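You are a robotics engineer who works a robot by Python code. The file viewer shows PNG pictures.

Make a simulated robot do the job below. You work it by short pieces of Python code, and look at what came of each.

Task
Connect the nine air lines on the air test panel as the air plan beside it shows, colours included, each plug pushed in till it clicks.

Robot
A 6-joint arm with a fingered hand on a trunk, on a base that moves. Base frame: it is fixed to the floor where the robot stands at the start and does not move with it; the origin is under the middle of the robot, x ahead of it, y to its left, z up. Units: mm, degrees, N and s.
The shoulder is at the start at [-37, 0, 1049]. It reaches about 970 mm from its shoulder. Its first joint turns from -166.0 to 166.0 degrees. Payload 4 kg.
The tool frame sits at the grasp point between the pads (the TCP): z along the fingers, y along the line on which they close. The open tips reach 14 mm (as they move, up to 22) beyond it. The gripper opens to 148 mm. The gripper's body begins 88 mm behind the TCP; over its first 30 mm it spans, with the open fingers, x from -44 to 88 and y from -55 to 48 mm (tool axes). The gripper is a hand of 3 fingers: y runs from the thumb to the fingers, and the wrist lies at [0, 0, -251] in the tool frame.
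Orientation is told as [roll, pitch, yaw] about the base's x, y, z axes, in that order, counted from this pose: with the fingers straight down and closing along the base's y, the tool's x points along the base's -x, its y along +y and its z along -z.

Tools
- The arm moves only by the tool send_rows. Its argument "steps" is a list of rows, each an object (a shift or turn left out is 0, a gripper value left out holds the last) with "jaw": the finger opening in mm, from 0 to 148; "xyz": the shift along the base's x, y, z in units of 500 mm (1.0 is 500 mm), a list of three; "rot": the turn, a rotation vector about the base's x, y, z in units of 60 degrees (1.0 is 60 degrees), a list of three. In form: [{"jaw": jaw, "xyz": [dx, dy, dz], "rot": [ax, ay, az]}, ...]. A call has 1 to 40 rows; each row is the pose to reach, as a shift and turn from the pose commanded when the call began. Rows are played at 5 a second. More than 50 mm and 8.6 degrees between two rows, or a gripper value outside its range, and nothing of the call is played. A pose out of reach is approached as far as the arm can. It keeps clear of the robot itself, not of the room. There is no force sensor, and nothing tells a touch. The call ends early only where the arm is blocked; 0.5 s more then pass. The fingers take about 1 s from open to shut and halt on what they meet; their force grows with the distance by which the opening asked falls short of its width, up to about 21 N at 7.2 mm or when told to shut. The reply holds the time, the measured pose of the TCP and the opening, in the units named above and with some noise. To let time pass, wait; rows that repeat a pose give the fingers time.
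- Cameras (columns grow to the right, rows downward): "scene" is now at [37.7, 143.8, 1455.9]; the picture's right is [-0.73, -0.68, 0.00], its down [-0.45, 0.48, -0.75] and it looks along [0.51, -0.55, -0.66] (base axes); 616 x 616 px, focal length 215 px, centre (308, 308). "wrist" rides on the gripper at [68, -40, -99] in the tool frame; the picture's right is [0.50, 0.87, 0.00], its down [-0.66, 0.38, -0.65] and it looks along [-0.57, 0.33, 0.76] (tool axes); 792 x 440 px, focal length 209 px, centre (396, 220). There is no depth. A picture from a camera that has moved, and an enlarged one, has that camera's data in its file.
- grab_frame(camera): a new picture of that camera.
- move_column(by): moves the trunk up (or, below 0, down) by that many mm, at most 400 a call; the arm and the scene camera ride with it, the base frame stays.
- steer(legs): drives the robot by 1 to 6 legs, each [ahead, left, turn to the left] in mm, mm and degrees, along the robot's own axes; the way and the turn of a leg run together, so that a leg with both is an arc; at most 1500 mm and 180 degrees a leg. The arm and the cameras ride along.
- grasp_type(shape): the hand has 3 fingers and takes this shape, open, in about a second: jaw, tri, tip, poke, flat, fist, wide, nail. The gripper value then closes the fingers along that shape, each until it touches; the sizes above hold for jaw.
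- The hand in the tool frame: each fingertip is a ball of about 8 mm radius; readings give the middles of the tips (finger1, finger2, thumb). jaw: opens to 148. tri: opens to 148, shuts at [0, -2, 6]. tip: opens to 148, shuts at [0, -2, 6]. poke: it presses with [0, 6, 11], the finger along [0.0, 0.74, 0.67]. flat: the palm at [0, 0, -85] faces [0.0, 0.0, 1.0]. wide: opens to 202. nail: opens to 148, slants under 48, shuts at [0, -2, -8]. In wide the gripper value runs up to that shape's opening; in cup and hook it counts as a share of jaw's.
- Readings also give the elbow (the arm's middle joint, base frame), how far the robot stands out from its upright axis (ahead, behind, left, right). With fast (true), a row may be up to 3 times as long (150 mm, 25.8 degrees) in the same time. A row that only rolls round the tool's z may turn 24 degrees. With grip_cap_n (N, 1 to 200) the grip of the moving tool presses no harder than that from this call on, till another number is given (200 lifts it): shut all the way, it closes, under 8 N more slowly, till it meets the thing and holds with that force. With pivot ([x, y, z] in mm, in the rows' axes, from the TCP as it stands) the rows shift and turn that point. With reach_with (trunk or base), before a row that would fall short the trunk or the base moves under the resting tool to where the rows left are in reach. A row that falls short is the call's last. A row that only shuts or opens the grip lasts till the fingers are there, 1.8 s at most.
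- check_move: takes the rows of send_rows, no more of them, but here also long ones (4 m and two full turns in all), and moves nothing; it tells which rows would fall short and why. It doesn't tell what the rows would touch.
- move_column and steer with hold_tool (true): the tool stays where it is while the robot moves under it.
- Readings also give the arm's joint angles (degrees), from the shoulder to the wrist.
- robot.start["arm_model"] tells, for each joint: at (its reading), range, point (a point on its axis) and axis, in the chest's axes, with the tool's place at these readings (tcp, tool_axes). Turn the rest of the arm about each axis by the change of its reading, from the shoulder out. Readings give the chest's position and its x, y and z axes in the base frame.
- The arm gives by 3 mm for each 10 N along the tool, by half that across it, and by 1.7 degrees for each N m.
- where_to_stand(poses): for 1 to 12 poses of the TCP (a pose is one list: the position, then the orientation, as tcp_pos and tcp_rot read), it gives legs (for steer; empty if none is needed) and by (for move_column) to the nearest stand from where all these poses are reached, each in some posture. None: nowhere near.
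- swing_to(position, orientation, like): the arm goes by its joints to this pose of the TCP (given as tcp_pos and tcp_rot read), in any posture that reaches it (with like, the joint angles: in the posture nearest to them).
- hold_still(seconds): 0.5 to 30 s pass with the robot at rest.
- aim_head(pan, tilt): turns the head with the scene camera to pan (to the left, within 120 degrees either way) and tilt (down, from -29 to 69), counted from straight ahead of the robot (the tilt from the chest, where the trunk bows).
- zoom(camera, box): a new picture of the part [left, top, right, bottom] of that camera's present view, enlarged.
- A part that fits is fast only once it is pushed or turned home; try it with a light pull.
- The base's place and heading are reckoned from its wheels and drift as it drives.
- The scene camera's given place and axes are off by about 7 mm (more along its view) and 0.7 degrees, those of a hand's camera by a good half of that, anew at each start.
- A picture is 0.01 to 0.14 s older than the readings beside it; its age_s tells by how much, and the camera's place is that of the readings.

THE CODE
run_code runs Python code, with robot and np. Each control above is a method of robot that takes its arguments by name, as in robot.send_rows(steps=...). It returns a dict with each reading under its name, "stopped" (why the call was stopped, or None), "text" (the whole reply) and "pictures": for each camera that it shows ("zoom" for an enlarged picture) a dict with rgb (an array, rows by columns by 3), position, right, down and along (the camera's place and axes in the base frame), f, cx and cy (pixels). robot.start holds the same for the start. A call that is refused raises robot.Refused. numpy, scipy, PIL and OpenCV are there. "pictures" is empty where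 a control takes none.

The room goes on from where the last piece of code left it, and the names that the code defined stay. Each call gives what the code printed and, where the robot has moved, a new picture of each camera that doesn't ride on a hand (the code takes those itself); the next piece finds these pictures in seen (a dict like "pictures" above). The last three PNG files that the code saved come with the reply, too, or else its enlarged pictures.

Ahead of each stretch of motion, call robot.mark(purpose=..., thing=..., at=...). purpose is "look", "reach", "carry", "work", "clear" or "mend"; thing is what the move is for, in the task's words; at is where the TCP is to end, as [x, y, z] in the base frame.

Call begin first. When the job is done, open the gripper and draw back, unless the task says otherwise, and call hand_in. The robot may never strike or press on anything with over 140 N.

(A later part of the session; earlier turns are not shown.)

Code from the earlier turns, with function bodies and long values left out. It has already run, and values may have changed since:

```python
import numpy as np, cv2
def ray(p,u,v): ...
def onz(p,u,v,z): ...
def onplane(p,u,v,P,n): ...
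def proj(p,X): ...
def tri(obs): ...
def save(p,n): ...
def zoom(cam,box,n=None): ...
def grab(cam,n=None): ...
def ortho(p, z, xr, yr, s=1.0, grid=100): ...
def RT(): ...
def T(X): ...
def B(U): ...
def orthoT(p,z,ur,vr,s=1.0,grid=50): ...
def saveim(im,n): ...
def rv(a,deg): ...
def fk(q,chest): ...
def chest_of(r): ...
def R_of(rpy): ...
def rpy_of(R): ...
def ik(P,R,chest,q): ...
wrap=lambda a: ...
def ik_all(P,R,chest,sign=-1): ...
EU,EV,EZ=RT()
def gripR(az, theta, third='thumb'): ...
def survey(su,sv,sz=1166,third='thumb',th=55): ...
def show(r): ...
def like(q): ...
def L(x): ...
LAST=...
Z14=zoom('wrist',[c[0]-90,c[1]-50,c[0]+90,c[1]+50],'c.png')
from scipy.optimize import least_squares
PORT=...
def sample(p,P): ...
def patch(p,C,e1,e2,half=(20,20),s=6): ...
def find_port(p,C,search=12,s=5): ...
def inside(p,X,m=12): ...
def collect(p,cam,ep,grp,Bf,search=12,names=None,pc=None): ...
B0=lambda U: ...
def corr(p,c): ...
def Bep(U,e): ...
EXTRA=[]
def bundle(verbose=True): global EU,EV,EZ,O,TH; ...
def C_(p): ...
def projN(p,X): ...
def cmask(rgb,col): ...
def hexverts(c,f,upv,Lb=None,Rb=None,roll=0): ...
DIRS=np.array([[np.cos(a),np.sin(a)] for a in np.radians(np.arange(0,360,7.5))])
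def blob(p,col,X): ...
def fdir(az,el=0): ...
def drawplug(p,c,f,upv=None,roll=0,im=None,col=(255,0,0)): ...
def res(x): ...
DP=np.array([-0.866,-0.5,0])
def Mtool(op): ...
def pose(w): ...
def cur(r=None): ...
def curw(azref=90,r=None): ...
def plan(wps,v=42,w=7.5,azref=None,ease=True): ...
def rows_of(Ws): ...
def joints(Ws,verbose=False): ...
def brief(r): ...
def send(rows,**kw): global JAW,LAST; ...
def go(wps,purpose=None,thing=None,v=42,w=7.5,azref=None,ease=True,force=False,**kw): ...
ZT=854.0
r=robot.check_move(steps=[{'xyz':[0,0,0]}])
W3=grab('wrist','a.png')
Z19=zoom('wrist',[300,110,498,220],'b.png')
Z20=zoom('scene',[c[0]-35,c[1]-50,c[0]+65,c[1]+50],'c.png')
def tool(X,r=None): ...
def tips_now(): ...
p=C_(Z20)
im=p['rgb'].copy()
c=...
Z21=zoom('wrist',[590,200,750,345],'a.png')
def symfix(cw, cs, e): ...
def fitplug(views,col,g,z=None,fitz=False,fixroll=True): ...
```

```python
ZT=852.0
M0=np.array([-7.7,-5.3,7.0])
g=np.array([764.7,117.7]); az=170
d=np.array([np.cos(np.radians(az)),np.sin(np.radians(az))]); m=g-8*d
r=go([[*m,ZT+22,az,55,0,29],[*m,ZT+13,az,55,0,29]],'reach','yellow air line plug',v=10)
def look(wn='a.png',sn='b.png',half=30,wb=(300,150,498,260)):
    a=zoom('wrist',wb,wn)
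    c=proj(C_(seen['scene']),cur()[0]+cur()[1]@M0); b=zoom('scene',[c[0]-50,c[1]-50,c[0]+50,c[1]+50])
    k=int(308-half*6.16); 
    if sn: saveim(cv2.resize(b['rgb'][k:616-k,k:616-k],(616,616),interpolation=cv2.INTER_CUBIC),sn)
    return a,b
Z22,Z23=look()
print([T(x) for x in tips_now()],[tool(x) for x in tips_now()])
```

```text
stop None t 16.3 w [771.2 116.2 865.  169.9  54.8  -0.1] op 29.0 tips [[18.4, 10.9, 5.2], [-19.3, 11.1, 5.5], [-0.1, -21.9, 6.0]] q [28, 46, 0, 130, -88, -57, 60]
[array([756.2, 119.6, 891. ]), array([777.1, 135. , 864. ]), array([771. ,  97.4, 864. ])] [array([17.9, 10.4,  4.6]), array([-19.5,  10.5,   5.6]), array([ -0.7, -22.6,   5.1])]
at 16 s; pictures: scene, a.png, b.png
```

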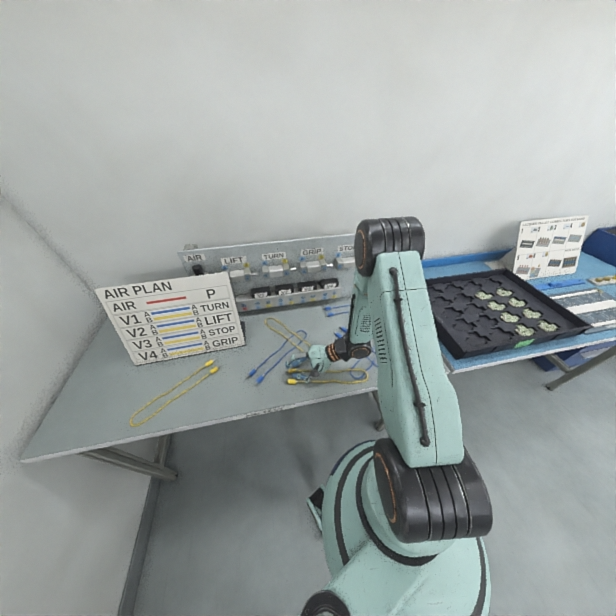

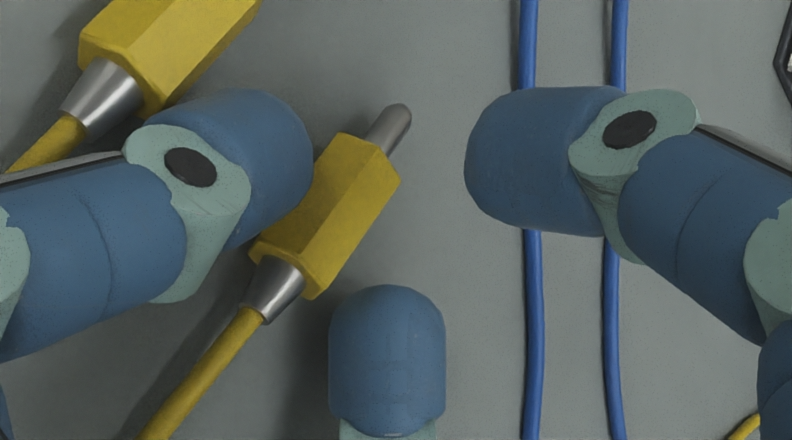

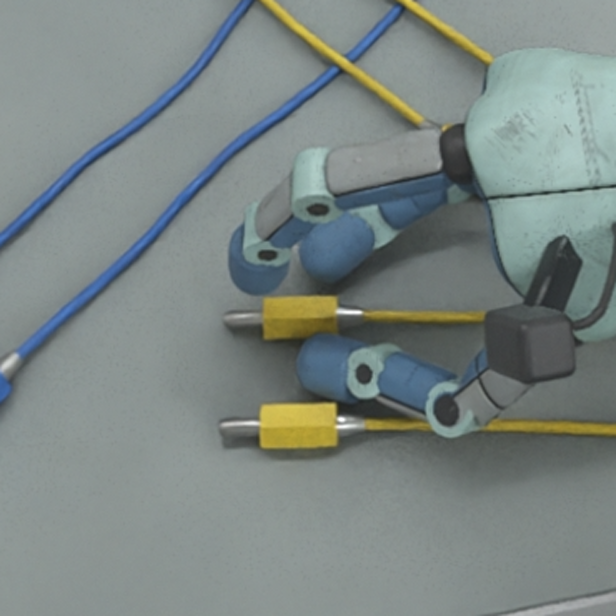

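```python
M0=np.array([-7.7,-4.6,5.6])
m=g-9*d
r=go([[*m,ZT+9.5,az,55,0,24]],v=5)
Z22,Z23=look()
print([T(x) for x in tips_now()],[tool(x) for x in tips_now()])
```

```text
stop None t 17.0 w [773.2 116.7 860.3 169.9  54.8  -0.1] op 24.7 tips [[11.5, 7.3, 2.4], [-11.9, 7.8, 2.7], [0.8, -14.9, 4.5]] q [28, 47, 0, 129, -87, -57, 59]
[array([762.2, 117.6, 881. ]), array([777.3, 128.7, 863. ]), array([772.4, 102.2, 863. ])] [array([12.9,  6.2,  2.7]), array([-13.1,   6.8,   2.5]), array([  0.6, -16.4,   2.7])]
at 17 s; pictures: scene, a.png, b.png
```

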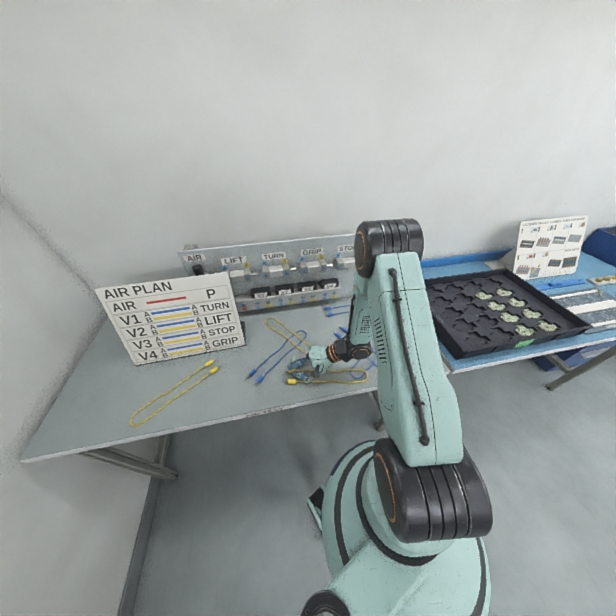

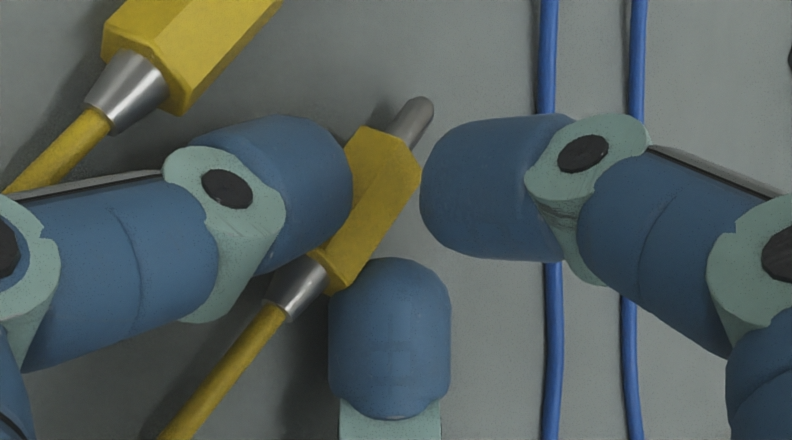

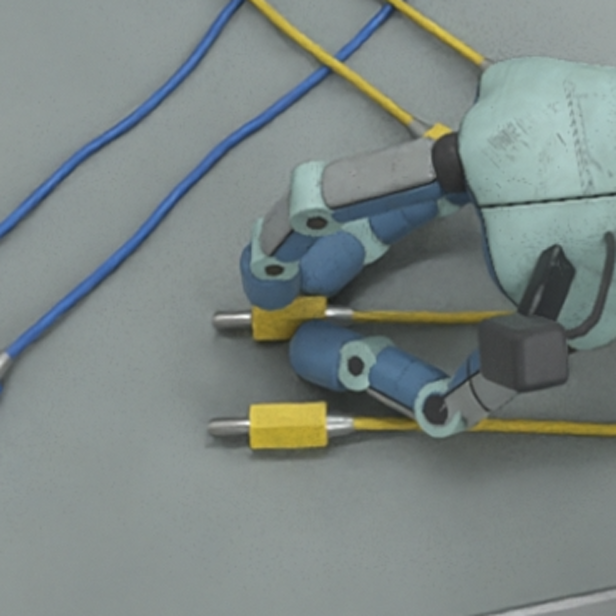

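```python
r=send([dict(jaw=24,xyz=[0,0,-1.5/500]),dict(jaw=24,xyz=[0,0,-3/500])])
Z24,Z25=look()
print([T(x) for x in tips_now()],[tool(x) for x in tips_now()])
```

```text
stop None t 17.9 w [774.1 114.7 859.6 169.9  54.9   0. ] op 24.1 tips [[17.0, 9.1, 6.8], [-17.2, 9.5, 5.9], [-0.3, -18.9, 4.9]] q [29, 47, 0, 129, -87, -57, 59]
[array([757.4, 119. , 881. ]), array([777.8, 133.1, 857. ]), array([772.1, 100. , 858. ])] [array([15.3, 10.2,  7.3]), array([-19.2,  10.5,   6.8]), array([ -1.8, -18.3,   6. ])]
at 18 s; pictures: scene, a.png, b.png
```

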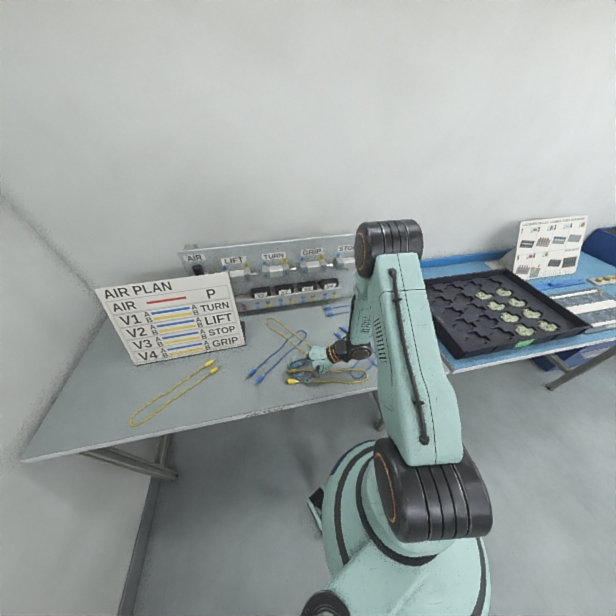

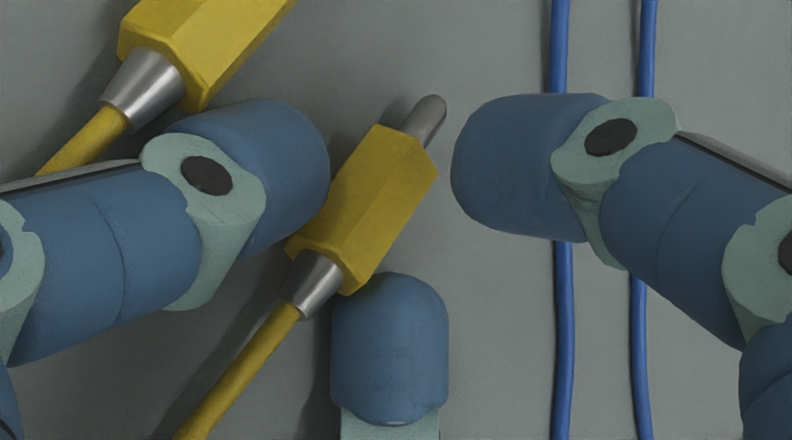

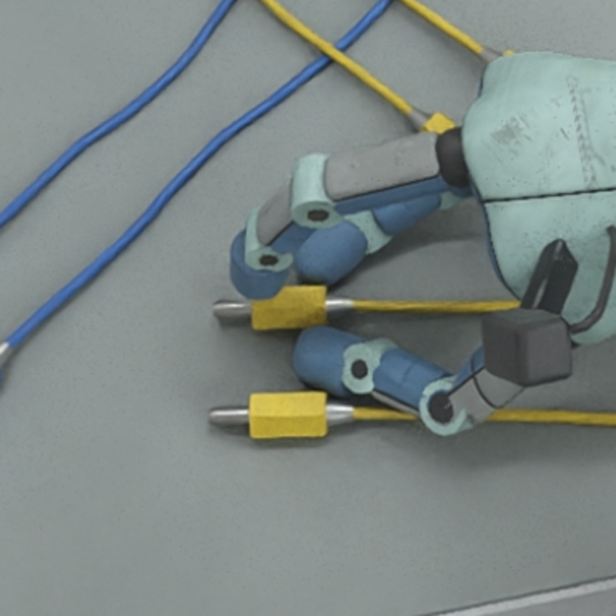

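```python
r=send([dict(jaw=17),dict(jaw=11),dict(jaw=11),dict(jaw=11)])
Z26,Z27=look('c.png',None)
robot.mark(purpose='carry',thing='yellow air line plug',at=L(cur()[0]+[0,0,40]))
r=send([dict(jaw=11,xyz=[0,0,z/500]) for z in (6,14,26,40)])
Z28,Z29=look()
print([T(x) for x in tips_now()],[tool(x) for x in tips_now()])
```

```text
stop None t 19.4 w [773.8 116.  859.  169.9  54.9   0. ] op 17.0 tips [[1.8, -0.7, -1.4], [-5.2, 8.0, 2.2], [0.1, -11.1, 2.2]] q [29, 47, 0, 129, -87, -57, 59]
stop None t 20.6 w [775.2 115.7 897.7 170.   54.7  -0.1] op 10.8 tips [[10.7, 6.1, 5.7], [-11.0, 5.9, 5.4], [0.1, -13.4, 5.2]] q [29, 40, 0, 132, -90, -57, 64]
[array([761.9, 118.6, 915. ]), array([774.9, 126.7, 900. ]), array([770.4, 104.7, 899. ])] [array([11.1,  6.9,  6.8]), array([-10.4,   6.3,   6.2]), array([  0.5, -13.4,   7.2])]
at 21 s; pictures: scene, c.png, a.png, b.png
```

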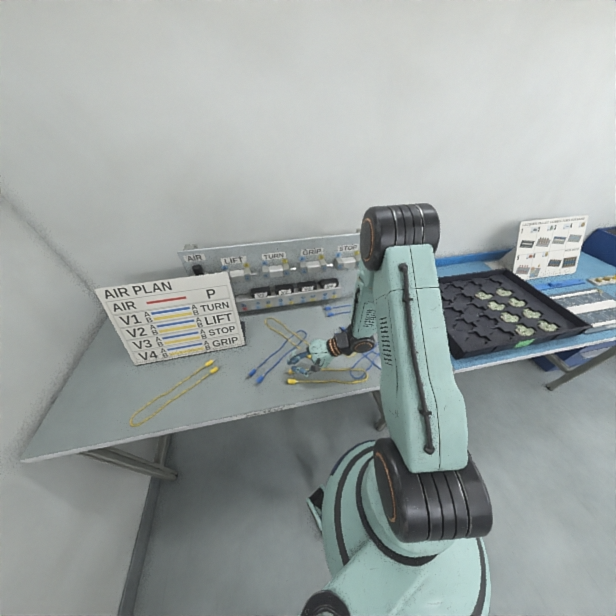

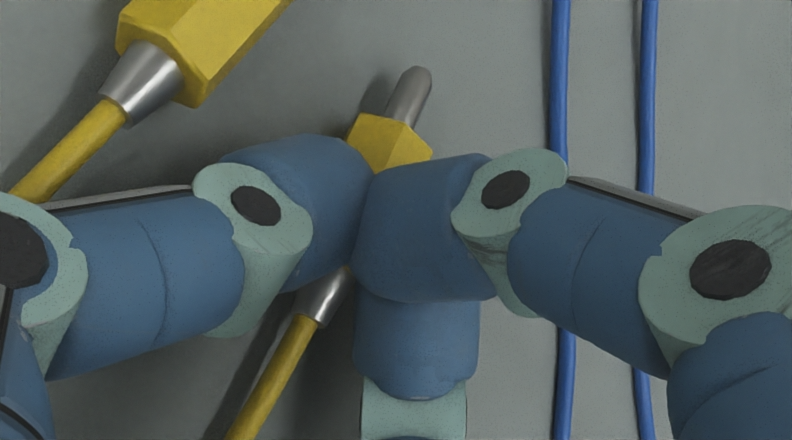

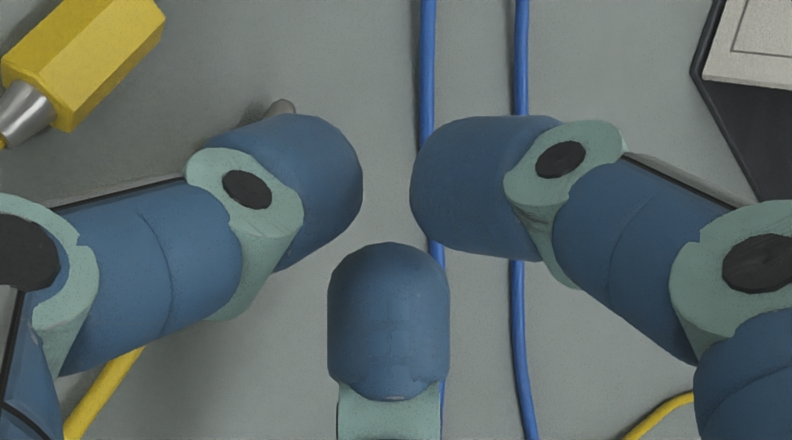

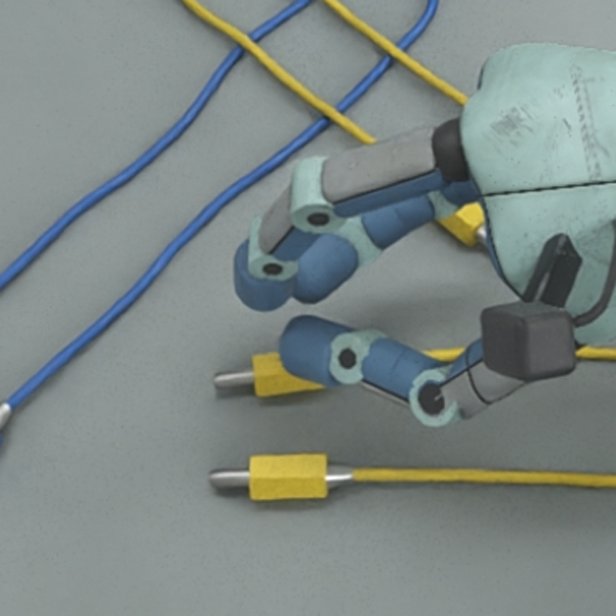

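```python
print(fitplug([C_(Z29)],'y',(758,78,171),z=858.3))
m=g-7*d
r=go([[*m,ZT+20,az,55,0,29],[*m,ZT+4,az,55,0,29]],'mend','yellow air line plug',v=10)
Z30,Z31=look()
print([T(x) for x in tips_now()],[tool(x) for x in tips_now()])
```

```text
(array([758.8,  78.5, 170. , 858.3]), 0.25)
stop None t 22.3 w [769.5 115.1 859.6 170.   55.5   0.2] op 28.7 tips [[19.4, 11.4, 5.5], [-17.6, 12.0, 6.3], [0.2, -19.9, 4.9]] q [28, 48, 0, 129, -87, -58, 59]
[array([752.6, 120.4, 882. ]), array([774.5, 136.2, 856. ]), array([769. ,  99.9, 856. ])] [array([15.8, 11.5,  7.4]), array([-21.7,  12.3,   6.6]), array([ -3.8, -19.8,   6. ])]
at 22 s; pictures: scene, a.png, b.png
```

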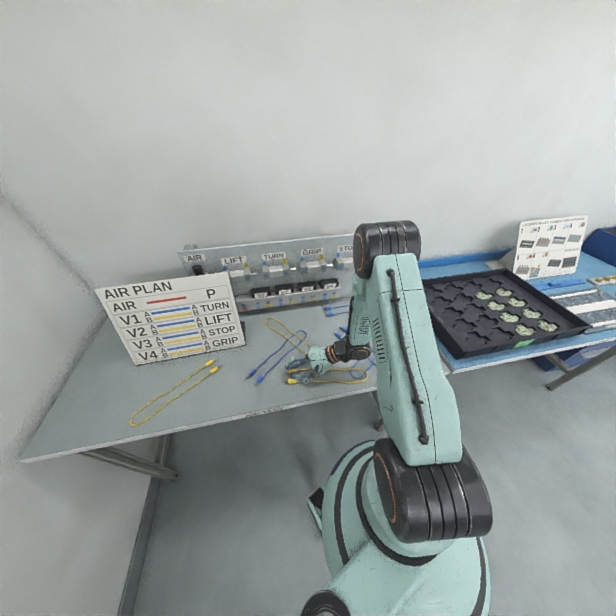

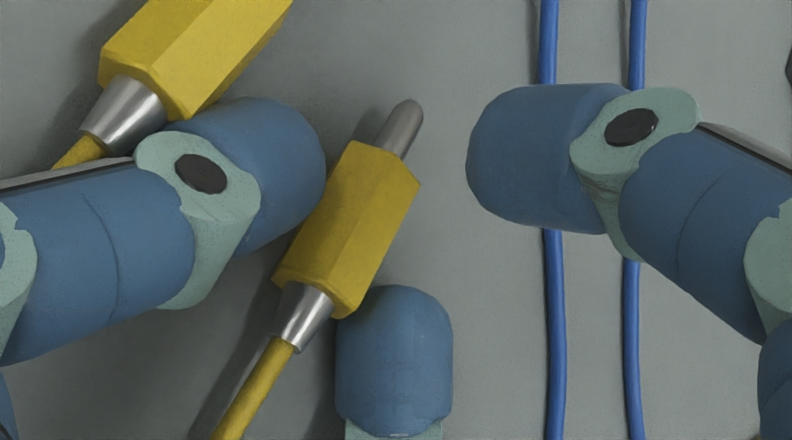

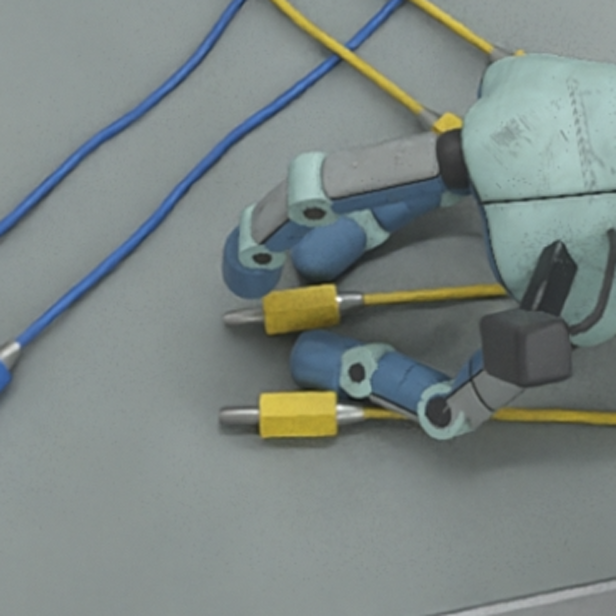

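```python
print(fitplug([C_(Z30)],'y',(764,117,173),z=858.0),fitplug([C_(Z31)],'y',(764,117,173),z=858.0))
r=send([dict(jaw=0)],grip_cap_n=6); print(r['text'])
Z32,Z33=look()
```

```text
(array([765.6, 117.4, 179. , 858. ]), 0.22) (array([765.1, 116.9, 180.4, 858. ]), 0.38)
stop None t 23.0 w [769.3 116.4 857.6 170.   55.5   0.1] op 16.2 tips [[13.1, 6.6, 5.3], [-13.8, 9.5, 5.8], [0.1, -15.3, 6.3]] q [28, 48, 0, 129, -87, -58, 59]
t: 23.0
tcp_pos: [318.7, -426.8, 868.2]
tcp_rot: [35.9, 45.6, -75.3]
opening: 16.2
shape: jaw
fingertips: [[13.1, 6.6, 5.3], [-13.8, 9.5, 5.8], [0.1, -15.3, 6.3]]
joint angles: [28.2, 47.8, 0.0, 128.9, -86.9, -58.0, 58.8]
elbow: [192.3, -575.9, 1356.0]
joints allow a turn about the tool's z of: [110.0, -230.0]
trunk travel left (down, up): [-305.0, 11.0]
robot x, y, heading: [-81.1, -433.3, -0.2]
stands out: [429.0, 260.0, 361.0, 260.0]
chest position: [-122.8, -432.9, 1160.7]
chest axes: [[0.996, -0.0036, -0.0892], [0.0036, 1.0, 0.0], [0.0892, -0.0003, 0.996]]
head pan, tilt: [-32.1, 44.9]
at 23 s; pictures: scene, a.png, b.png
```

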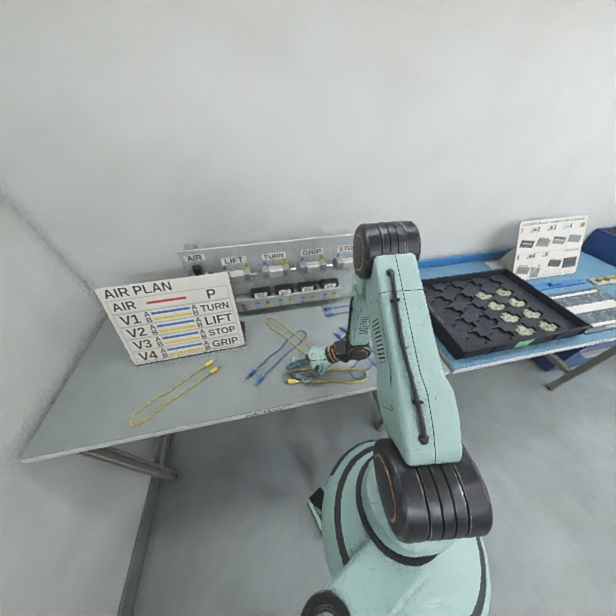

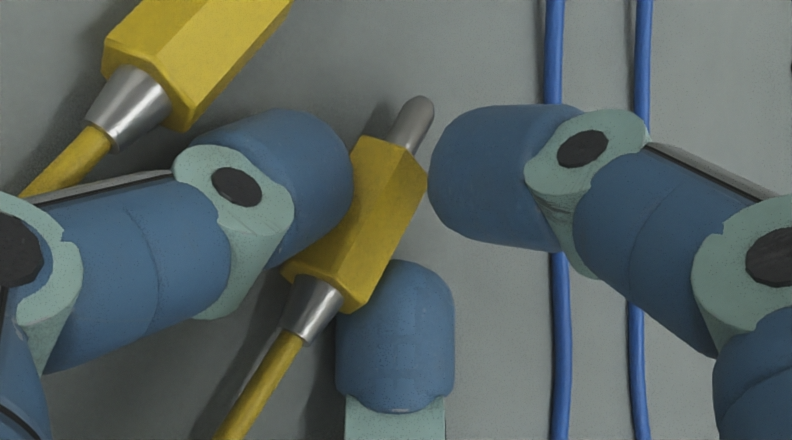

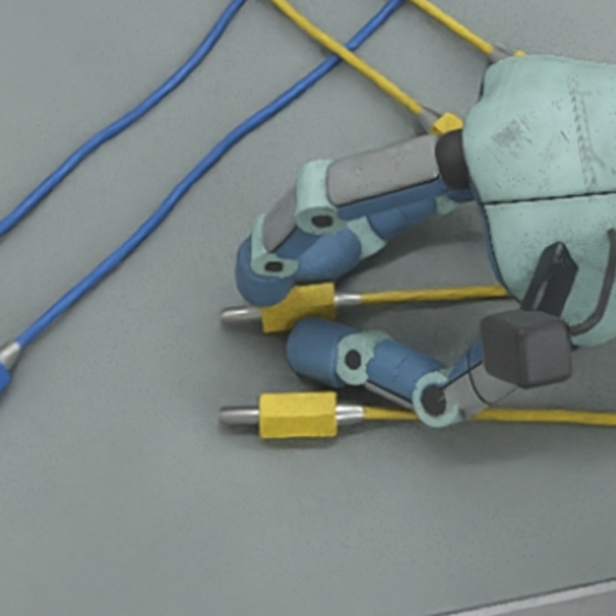

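```python
robot.mark(purpose='carry',thing='yellow air line plug',at=L(cur()[0]+[0,0,40]))
r=send([dict(jaw=0,xyz=[0,0,z/500]) for z in (6,14,26,42)])
Z34,Z35=look()
```

```text
stop None t 24.3 w [771.6 116.8 898.9 170.   55.3   0. ] op 0.0 tips [[5.0, 2.6, 6.9], [-8.2, 4.7, 7.6], [0.9, -9.3, 7.2]] q [28, 41, 0, 132, -90, -58, 64]
at 24 s; pictures: scene, a.png, b.png
```

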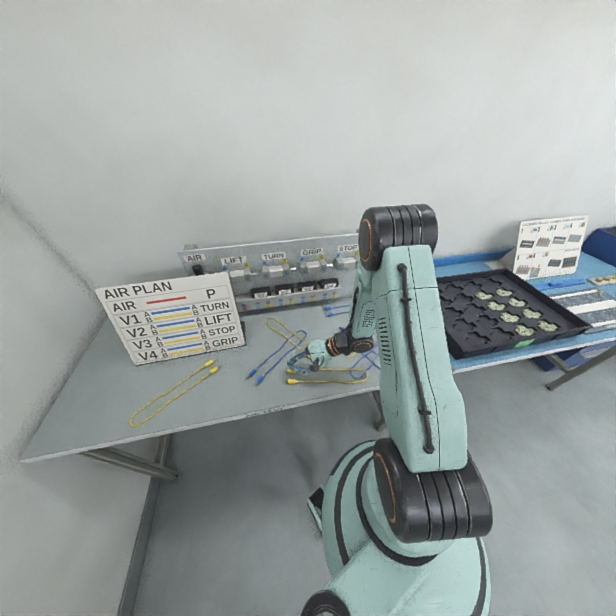

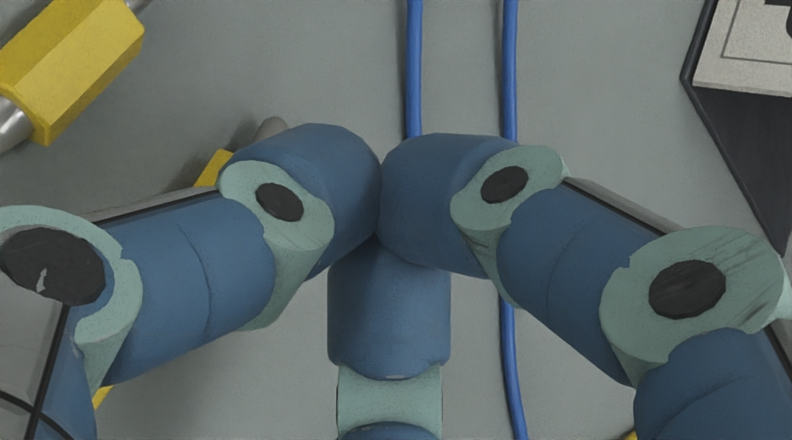

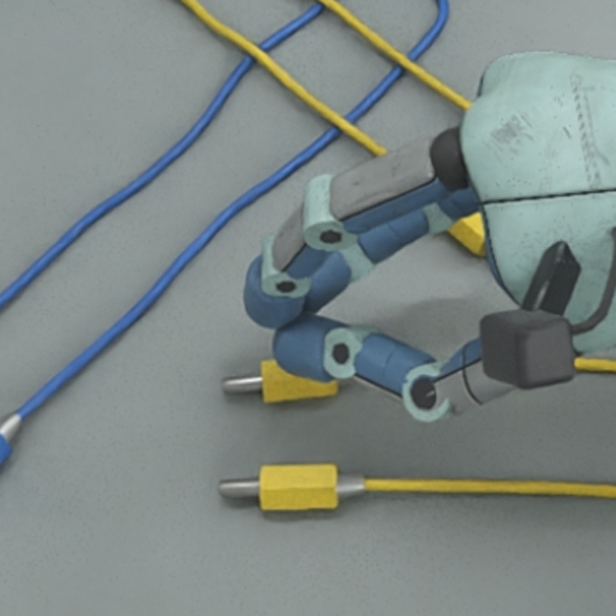

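```python
Rr=R_of([35.9,45.6,-75.3]); Pr=np.array([318.7,-426.8,868.2])
tp=[Pr+Rr@np.array(t) for t in [[13.1,6.6,5.3],[-13.8,9.5,5.8],[0.1,-15.3,6.3]]]
print([T(x) for x in tp])
pl=fitplug([C_(Z30)],'y',(764,117,173),z=857.0)[0]; print(pl)
def sph(p,X,rad,im,col=(255,0,0)):
    o=p['position']; a=(X-o)/np.linalg.norm(X-o); e1=np.cross(a,[0,0,1.]); e1/=np.linalg.norm(e1); e2=np.cross(a,e1)
    t=np.linspace(0,2*np.pi,60)[:,None]; pts=projN(p,X+rad*(np.cos(t)*e1+np.sin(t)*e2))
    cv2.polylines(im,[np.round((pts-.5)*8).astype('i4')],True,col,1,cv2.LINE_AA,3)
for p,n,crop,s in ((C_(Z32),'a.png',(150,50,620,440),2.2),(C_(Z33),'b.png',(230,230,400,400),5)):
    im=drawplug(p,B([pl[0],pl[1],pl[3]]),fdir(pl[2]),col=(0,255,0))
    for X in tp: sph(p,X,8,im)
    saveim(cv2.resize(im[crop[1]:crop[3],crop[0]:crop[2]],None,fx=s,fy=s,interpolation=cv2.INTER_CUBIC),n)
```

```text
[array([756.2, 118. , 877.3]), array([770.8, 131.6, 859. ]), array([765.6, 103.7, 858.4])]
[765.1 118.2 179.2 857. ]
at 24 s; pictures: a.png, b.png
```

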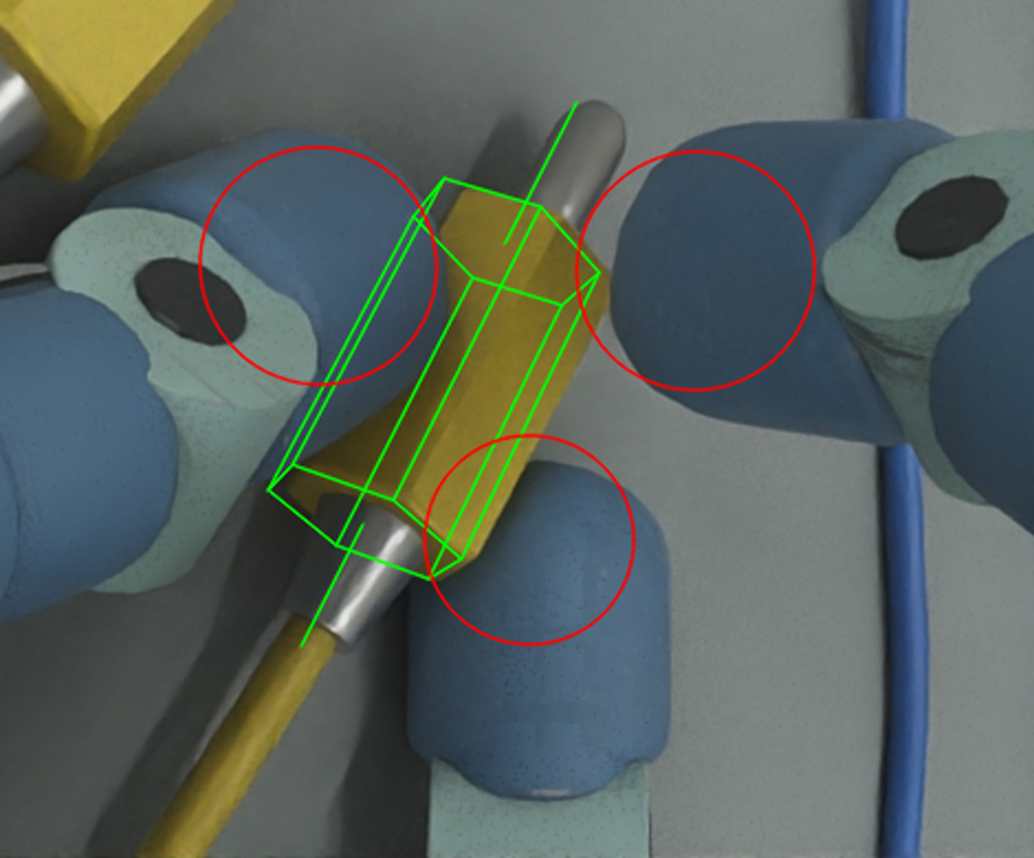

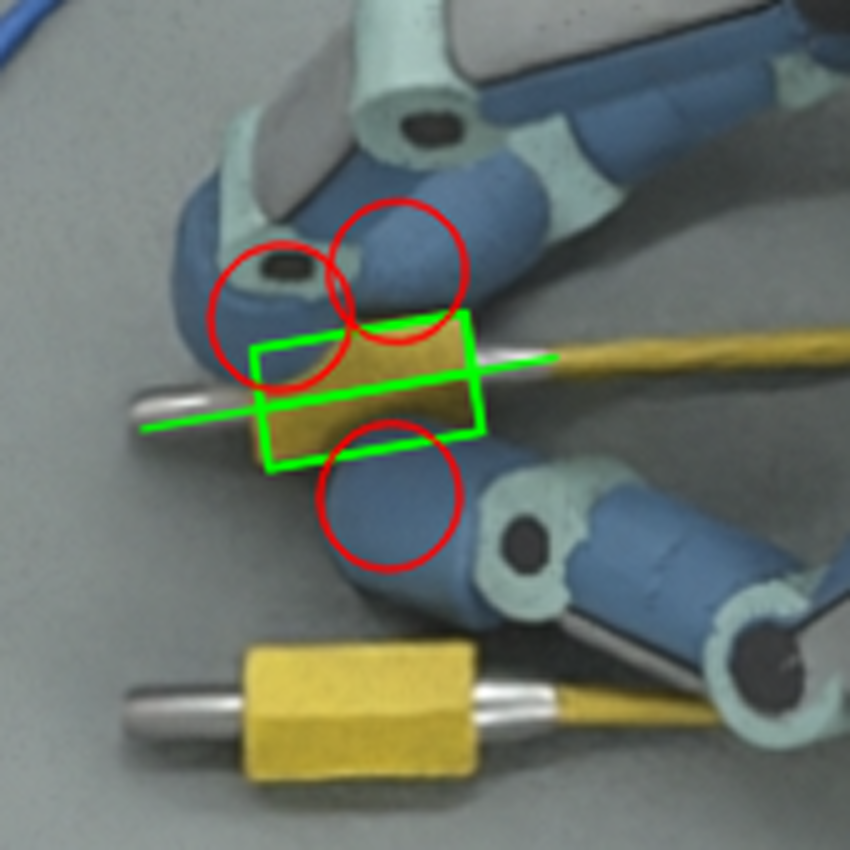

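```python
ZT=850.0
pl=fitplug([C_(Z35)],'y',(758,78,171),z=856.8)[0]; print(pl)
M0=np.array([-6.8,-3.9,5.6])
g=np.array([765.0,117.8]); az=178
d=np.array([np.cos(np.radians(az)),np.sin(np.radians(az))]); m=g-5*d
r=go([[*m,ZT+22,az,55,0,27],[*m,ZT+11.5,az,55,0,27]],'mend','yellow air line plug',v=10)
r=send([dict(jaw=23,xyz=[0,0,-1/500]),dict(jaw=19,xyz=[0,0,-2.5/500])])
r=send([dict(jaw=0)],grip_cap_n=7)
r=send([dict(jaw=0,xyz=[0,0,z/500]) for z in (0,0.5,1)])
Z36,Z37=look('c.png',None)
r=send([dict(jaw=0,xyz=[0,0,z/500]) for z in (1,2,3,4)])
Z38,Z39=look()
```

```text
[758.8  79.1 169.4 856.8]
stop None t 25.8 w [770.  117.2 861.6 177.7  55.    0. ] op 26.6 tips [[18.9, 11.0, 5.9], [-18.2, 10.9, 6.7], [-0.4, -21.8, 6.2]] q [28, 48, 0, 124, -97, -58, 64]
stop None t 26.7 w [768.9 117.5 858.9 177.7  55.    0.1] op 22.4 tips [[10.5, 6.5, 3.1], [-12.4, 7.9, 5.0], [0.2, -16.3, 3.8]] q [28, 48, 0, 124, -97, -58, 64]
stop None t 27.3 w [769.  117.6 859.  177.7  55.    0.1] op 19.5 tips [[8.5, 6.1, 2.9], [-11.3, 8.0, 4.1], [0.2, -14.5, 5.8]] q [28, 48, 0, 124, -97, -58, 64]
stop None t 28.4 w [768.8 118.5 859.3 177.7  54.9   0.1] op 18.4 tips [[9.3, 5.2, 2.5], [-10.2, 7.6, 3.9], [0.5, -13.4, 5.0]] q [28, 48, 0, 124, -97, -58, 64]
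stop None t 29.7 w [770.2 118.8 864.1 177.7  54.9   0.1] op 13.2 tips [[9.2, 5.6, 4.0], [-10.2, 6.4, 4.7], [0.5, -13.4, 5.0]] q [28, 47, 0, 124, -98, -58, 64]
at 30 s; pictures: scene, c.png, a.png, b.png
```

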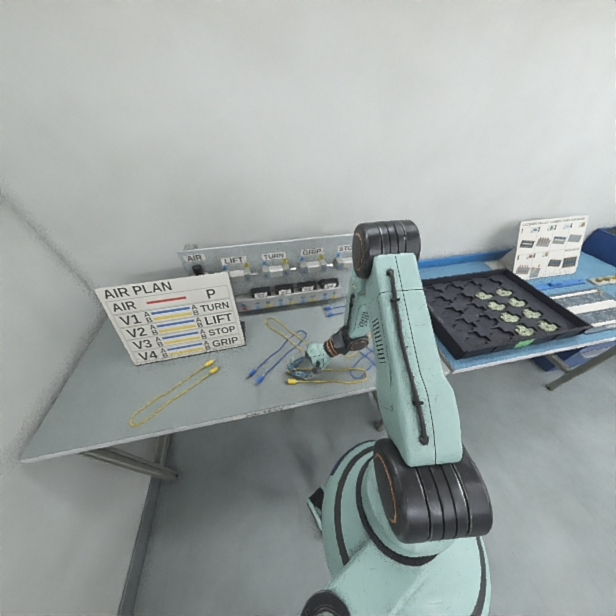

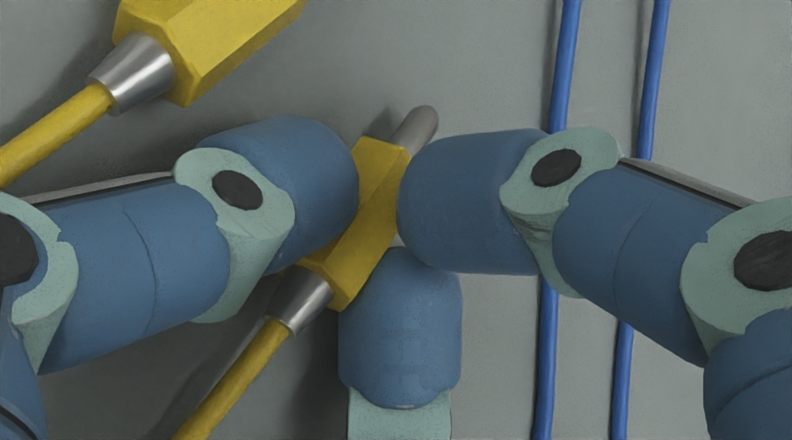

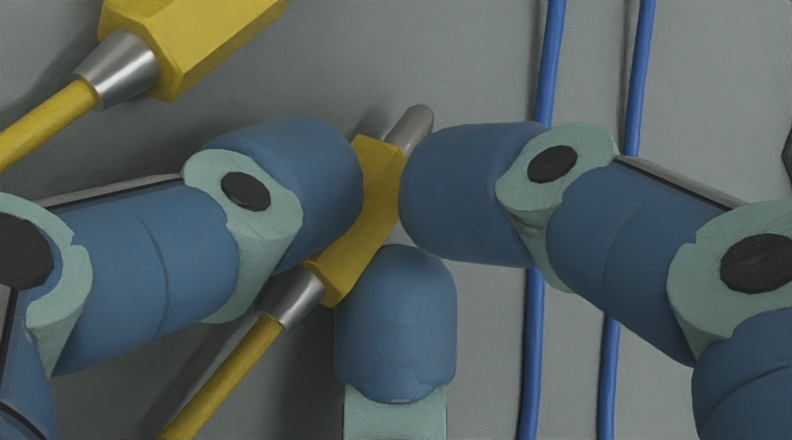

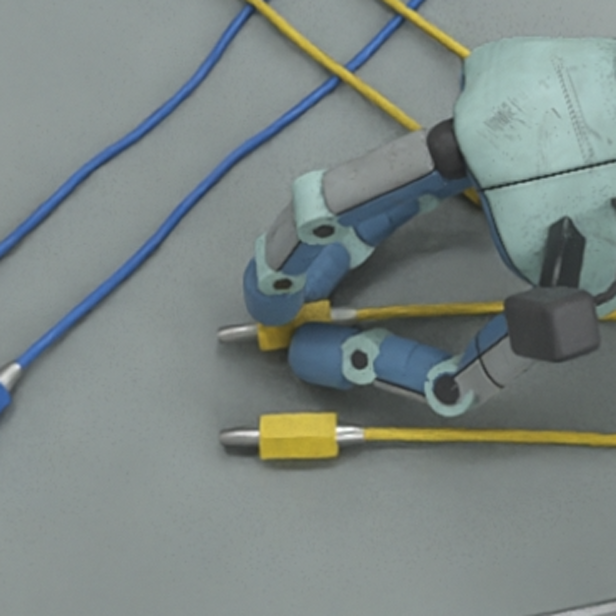

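```python
robot.mark(purpose='carry',thing='yellow air line plug',at=L(cur()[0]+[0,0,30]))
r=send([dict(jaw=0,xyz=[0,0,z/500]) for z in (2,5,9,14,21,30)])
Z40,Z41=look()
```

```text
stop None t 31.1 w [769.2 116.6 892.8 177.7  54.9   0.1] op 13.0 tips [[9.2, 5.6, 4.0], [-10.2, 6.4, 4.7], [0.5, -13.4, 5.0]] q [28, 43, 0, 126, -99, -58, 68]
at 31 s; pictures: scene, a.png, b.png
```

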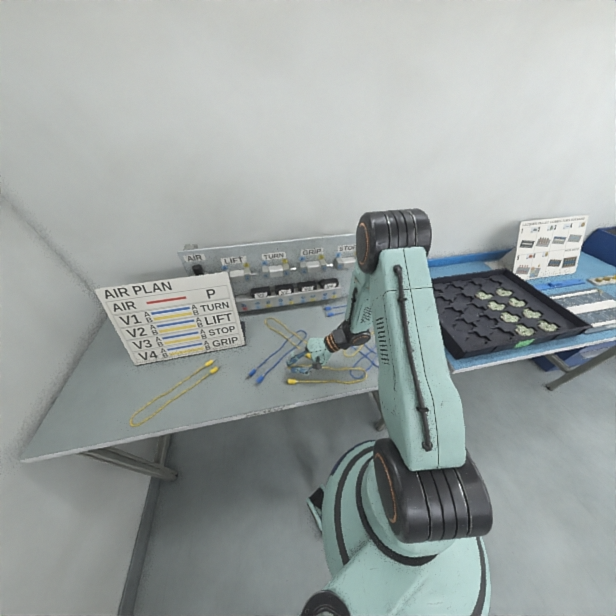

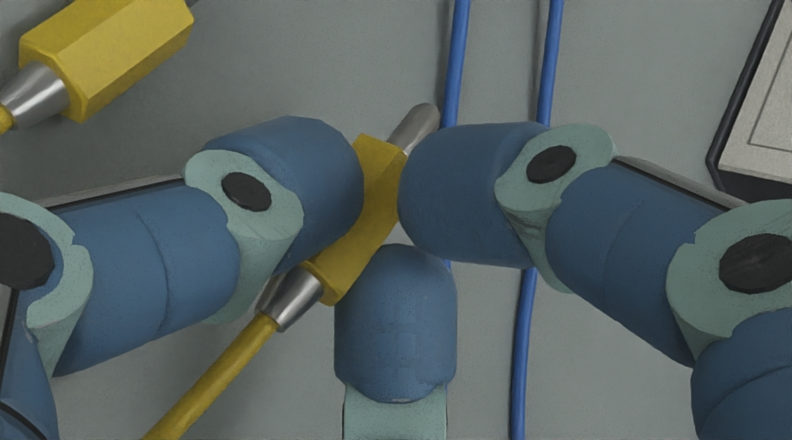

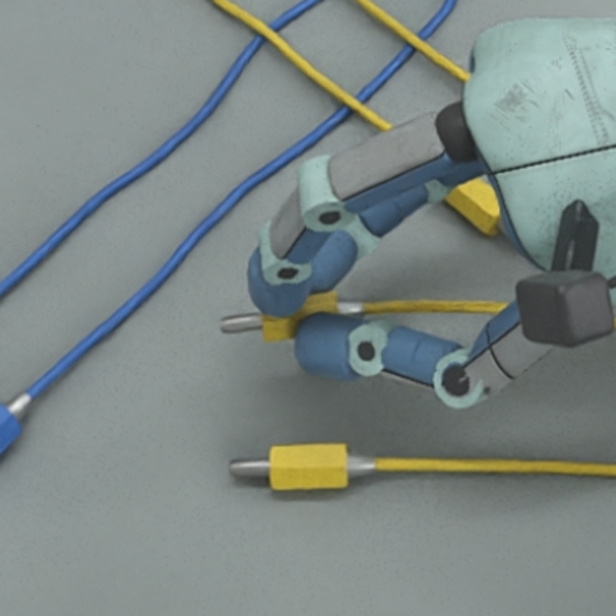

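```python
def crop(p,box,s,n=None,im=None):
    im=p['rgb'] if im is None else im
    o=cv2.resize(im[box[1]:box[3],box[0]:box[2]],None,fx=s,fy=s,interpolation=cv2.INTER_CUBIC)
    o=np.ascontiguousarray(o)
    st=10 if (box[2]-box[0])<160 else 20
    for x in range((box[0]//st+1)*st,box[2],st):
        X=int((x-box[0])*s); cv2.line(o,(X,0),(X,6),(255,0,0),1); cv2.putText(o,str(x),(X-10,16),0,0.33,(255,0,0),1)
    for y in range((box[1]//st+1)*st,box[3],st):
        Y=int((y-box[1])*s); cv2.line(o,(0,Y),(6,Y),(255,0,0),1); cv2.putText(o,str(y),(8,Y+3),0,0.33,(255,0,0),1)
    if n: saveim(o,n)
    return o
crop(Z40,(230,80,470,360),3,'a.png'); crop(Z41,(245,275,365,355),7,'b.png')
HF=gripR(0,55,'f1').T@np.array([fdir(0),fdir(90),EZ]).T   # columns: forward, left, up in tool axes at 55 deg
def hand(X,r=None): return HF.T@(tool(X,r)-M0)
for nm,o in dict(nose=[(Z40,423,118),(Z41,260.5,317.6)],fer=[(Z40,272,318),(Z41,341.6,307.4)]).items():
    X,e=tri([(C_(p),u,v) for p,u,v in o]); print(nm,hand(X),e)
print([HF.T@(np.array(t)-M0) for t in LAST['fingertips']])
```

```text
nose [30.4 -0.7 -2.2] [0.2, 0.2]
fer [-15.6  -0.3  -3.3] [0.2, 0.2]
[array([ 9.4, -0.2, 16.2]), array([  0.5, -10.6,   2.3]), array([ 0.4, 11.9,  1.6])]
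at 31 s; pictures: a.png, b.png
```

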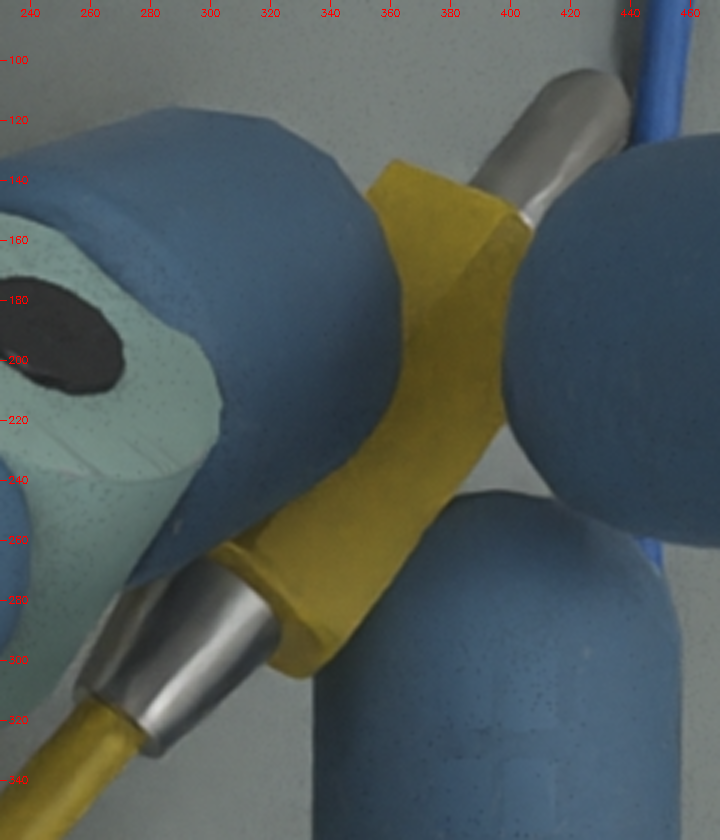

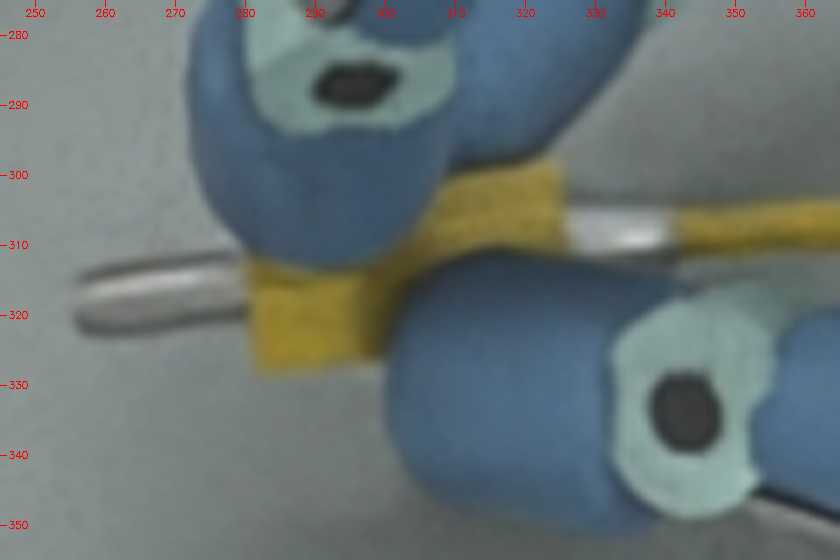

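```python
pu,pv,pz=PORT['V3B']
r=go([[825,135,970,150,55,0,0],[895,255,980,103,55,0,0],[pu-0.5,pv-54,pz+2.3,90,55,0,0]],'carry','yellow air line plug',v=30,w=6.5,azref=178)
W4=grab('wrist','c.png')
Z42,Z43=look(wb=(320,110,518,220))
```

```text
stop None t 35.1 w [906.3 368.6 928.7  90.1  55.2   0.4] op 9.3 tips [[5.6, 2.2, 2.8], [-9.1, 6.8, 6.2], [-0.1, -12.5, 6.5]] q [18, 39, 0, 118, 1, -38, 62]
at 35 s; pictures: scene, c.png, a.png, b.png
```

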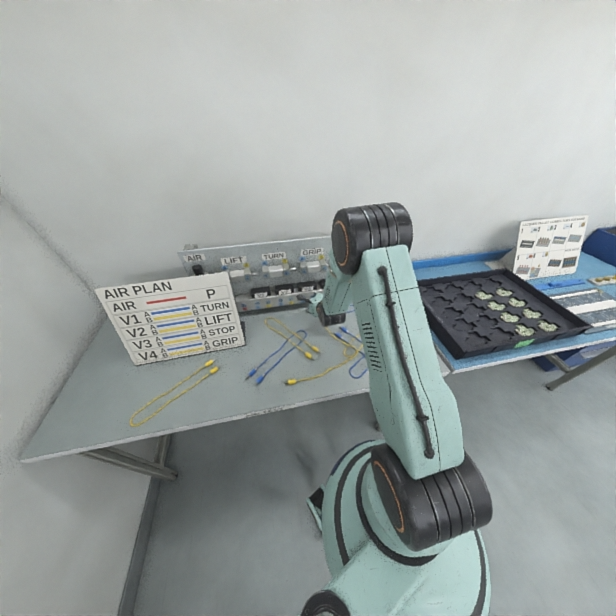

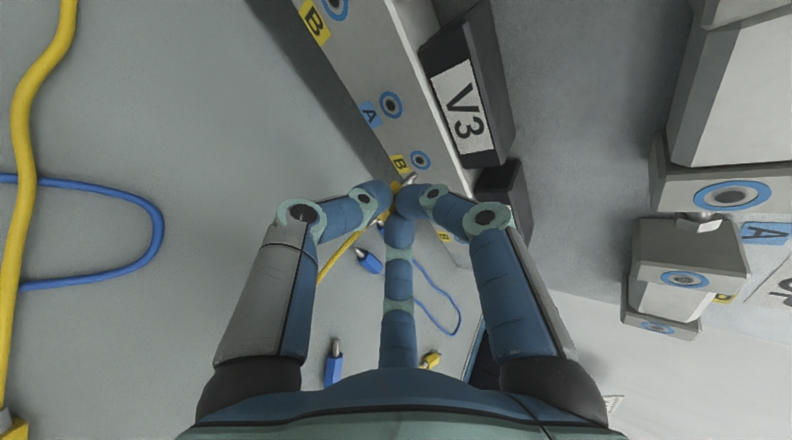

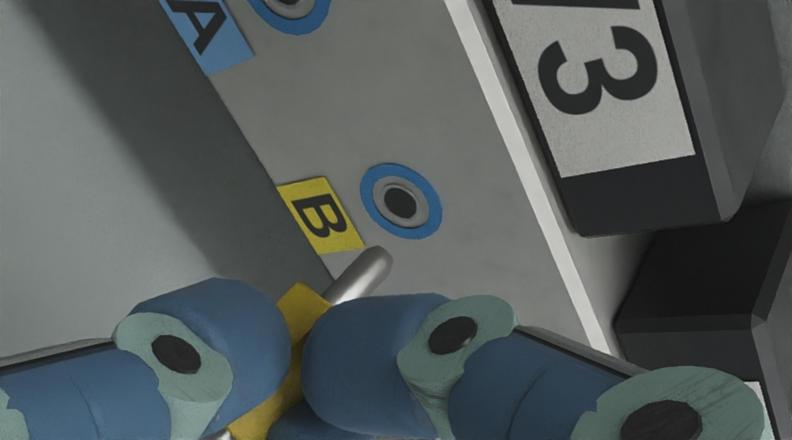

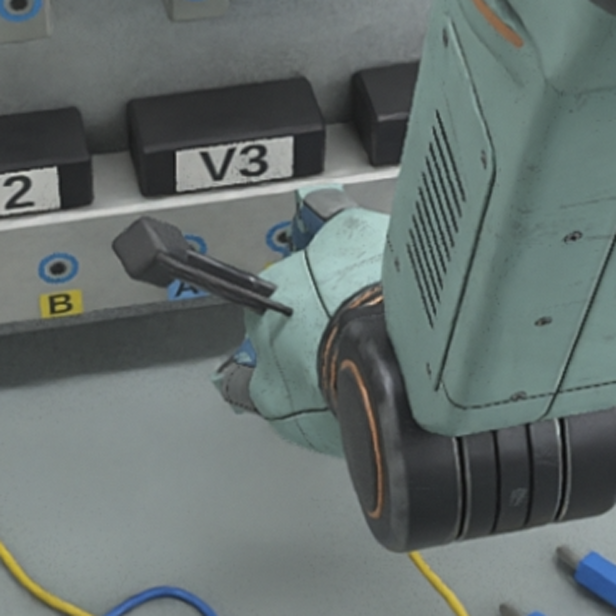

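```python
Z44=zoom('wrist',[325,160,457,233],'a.png')
Z45=zoom('wrist',[290,0,490,180]); Z46=zoom('wrist',[610,160,792,350])
for z in (Z42,Z45,Z46): print(collect(z,'w',1,'w4',B,pc=C_(z),search=6))
bundle()
print(tips_now(),[tool(x) for x in tips_now()])
```

```text
[('V3B', [1.8, 1.0], 0.86, 0.65)]
[('V3A', [2.4, 0.9], 0.85, 0.66), ('V3B', [1.8, 1.0], 0.85, 0.67)]
[]
rms 0.1 n 71
w [-1.18, 0.49, -1.2, 0.08, 0.38, -0.03] sd [0.51, 0.84, 1.01, 0.1, 0.11, 0.13]
s [-0.55, -2.07, -5.86, -0.08, -0.24, -0.02] sd [2.21, 2.78, 1.93, 0.17, 0.15, 0.15]
{0: [480.29, 343.91, -20.39], 1: [480.17, 332.21, -20.68]}
{'P': [605.9, 422.0, 927.8], 'V1A': [663.7, 422.0, 927.8], 'V1B': [707.5, 422.0, 927.8], 'V2A': [763.3, 422.0, 927.8], 'V2B': [807.0, 422.0, 927.8], 'V3A': [862.8, 422.0, 927.8], 'V3B': [906.6, 422.0, 927.8], 'V4A': [962.3, 422.0, 927.8], 'V4B': [1006.0, 422.0, 927.8], 'LA': [571.4, 421.5, 1067.4], 'LB': [650.9, 421.5, 1067.4], 'TA': [720.6, 421.5, 1067.4], 'TB': [800.2, 421.5, 1067.4], 'GA': [869.9, 421.5, 1067.4], 'GB': [949.4, 421.5, 1067.4], 'SA': [1019.0, 421.5, 1067.4], 'SB': [1098.5, 421.5, 1067.4]}
grp max 0.17 0.06
[[ 514. -647.  943.]
 [ 505. -655.  932.]
 [ 511. -634.  930.]] [array([8. , 3.9, 4.5]), array([-7.9,  7.1,  6.1]), array([  0.6, -13.2,   5.9])]
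at 35 s; pictures: scene, a.png
```

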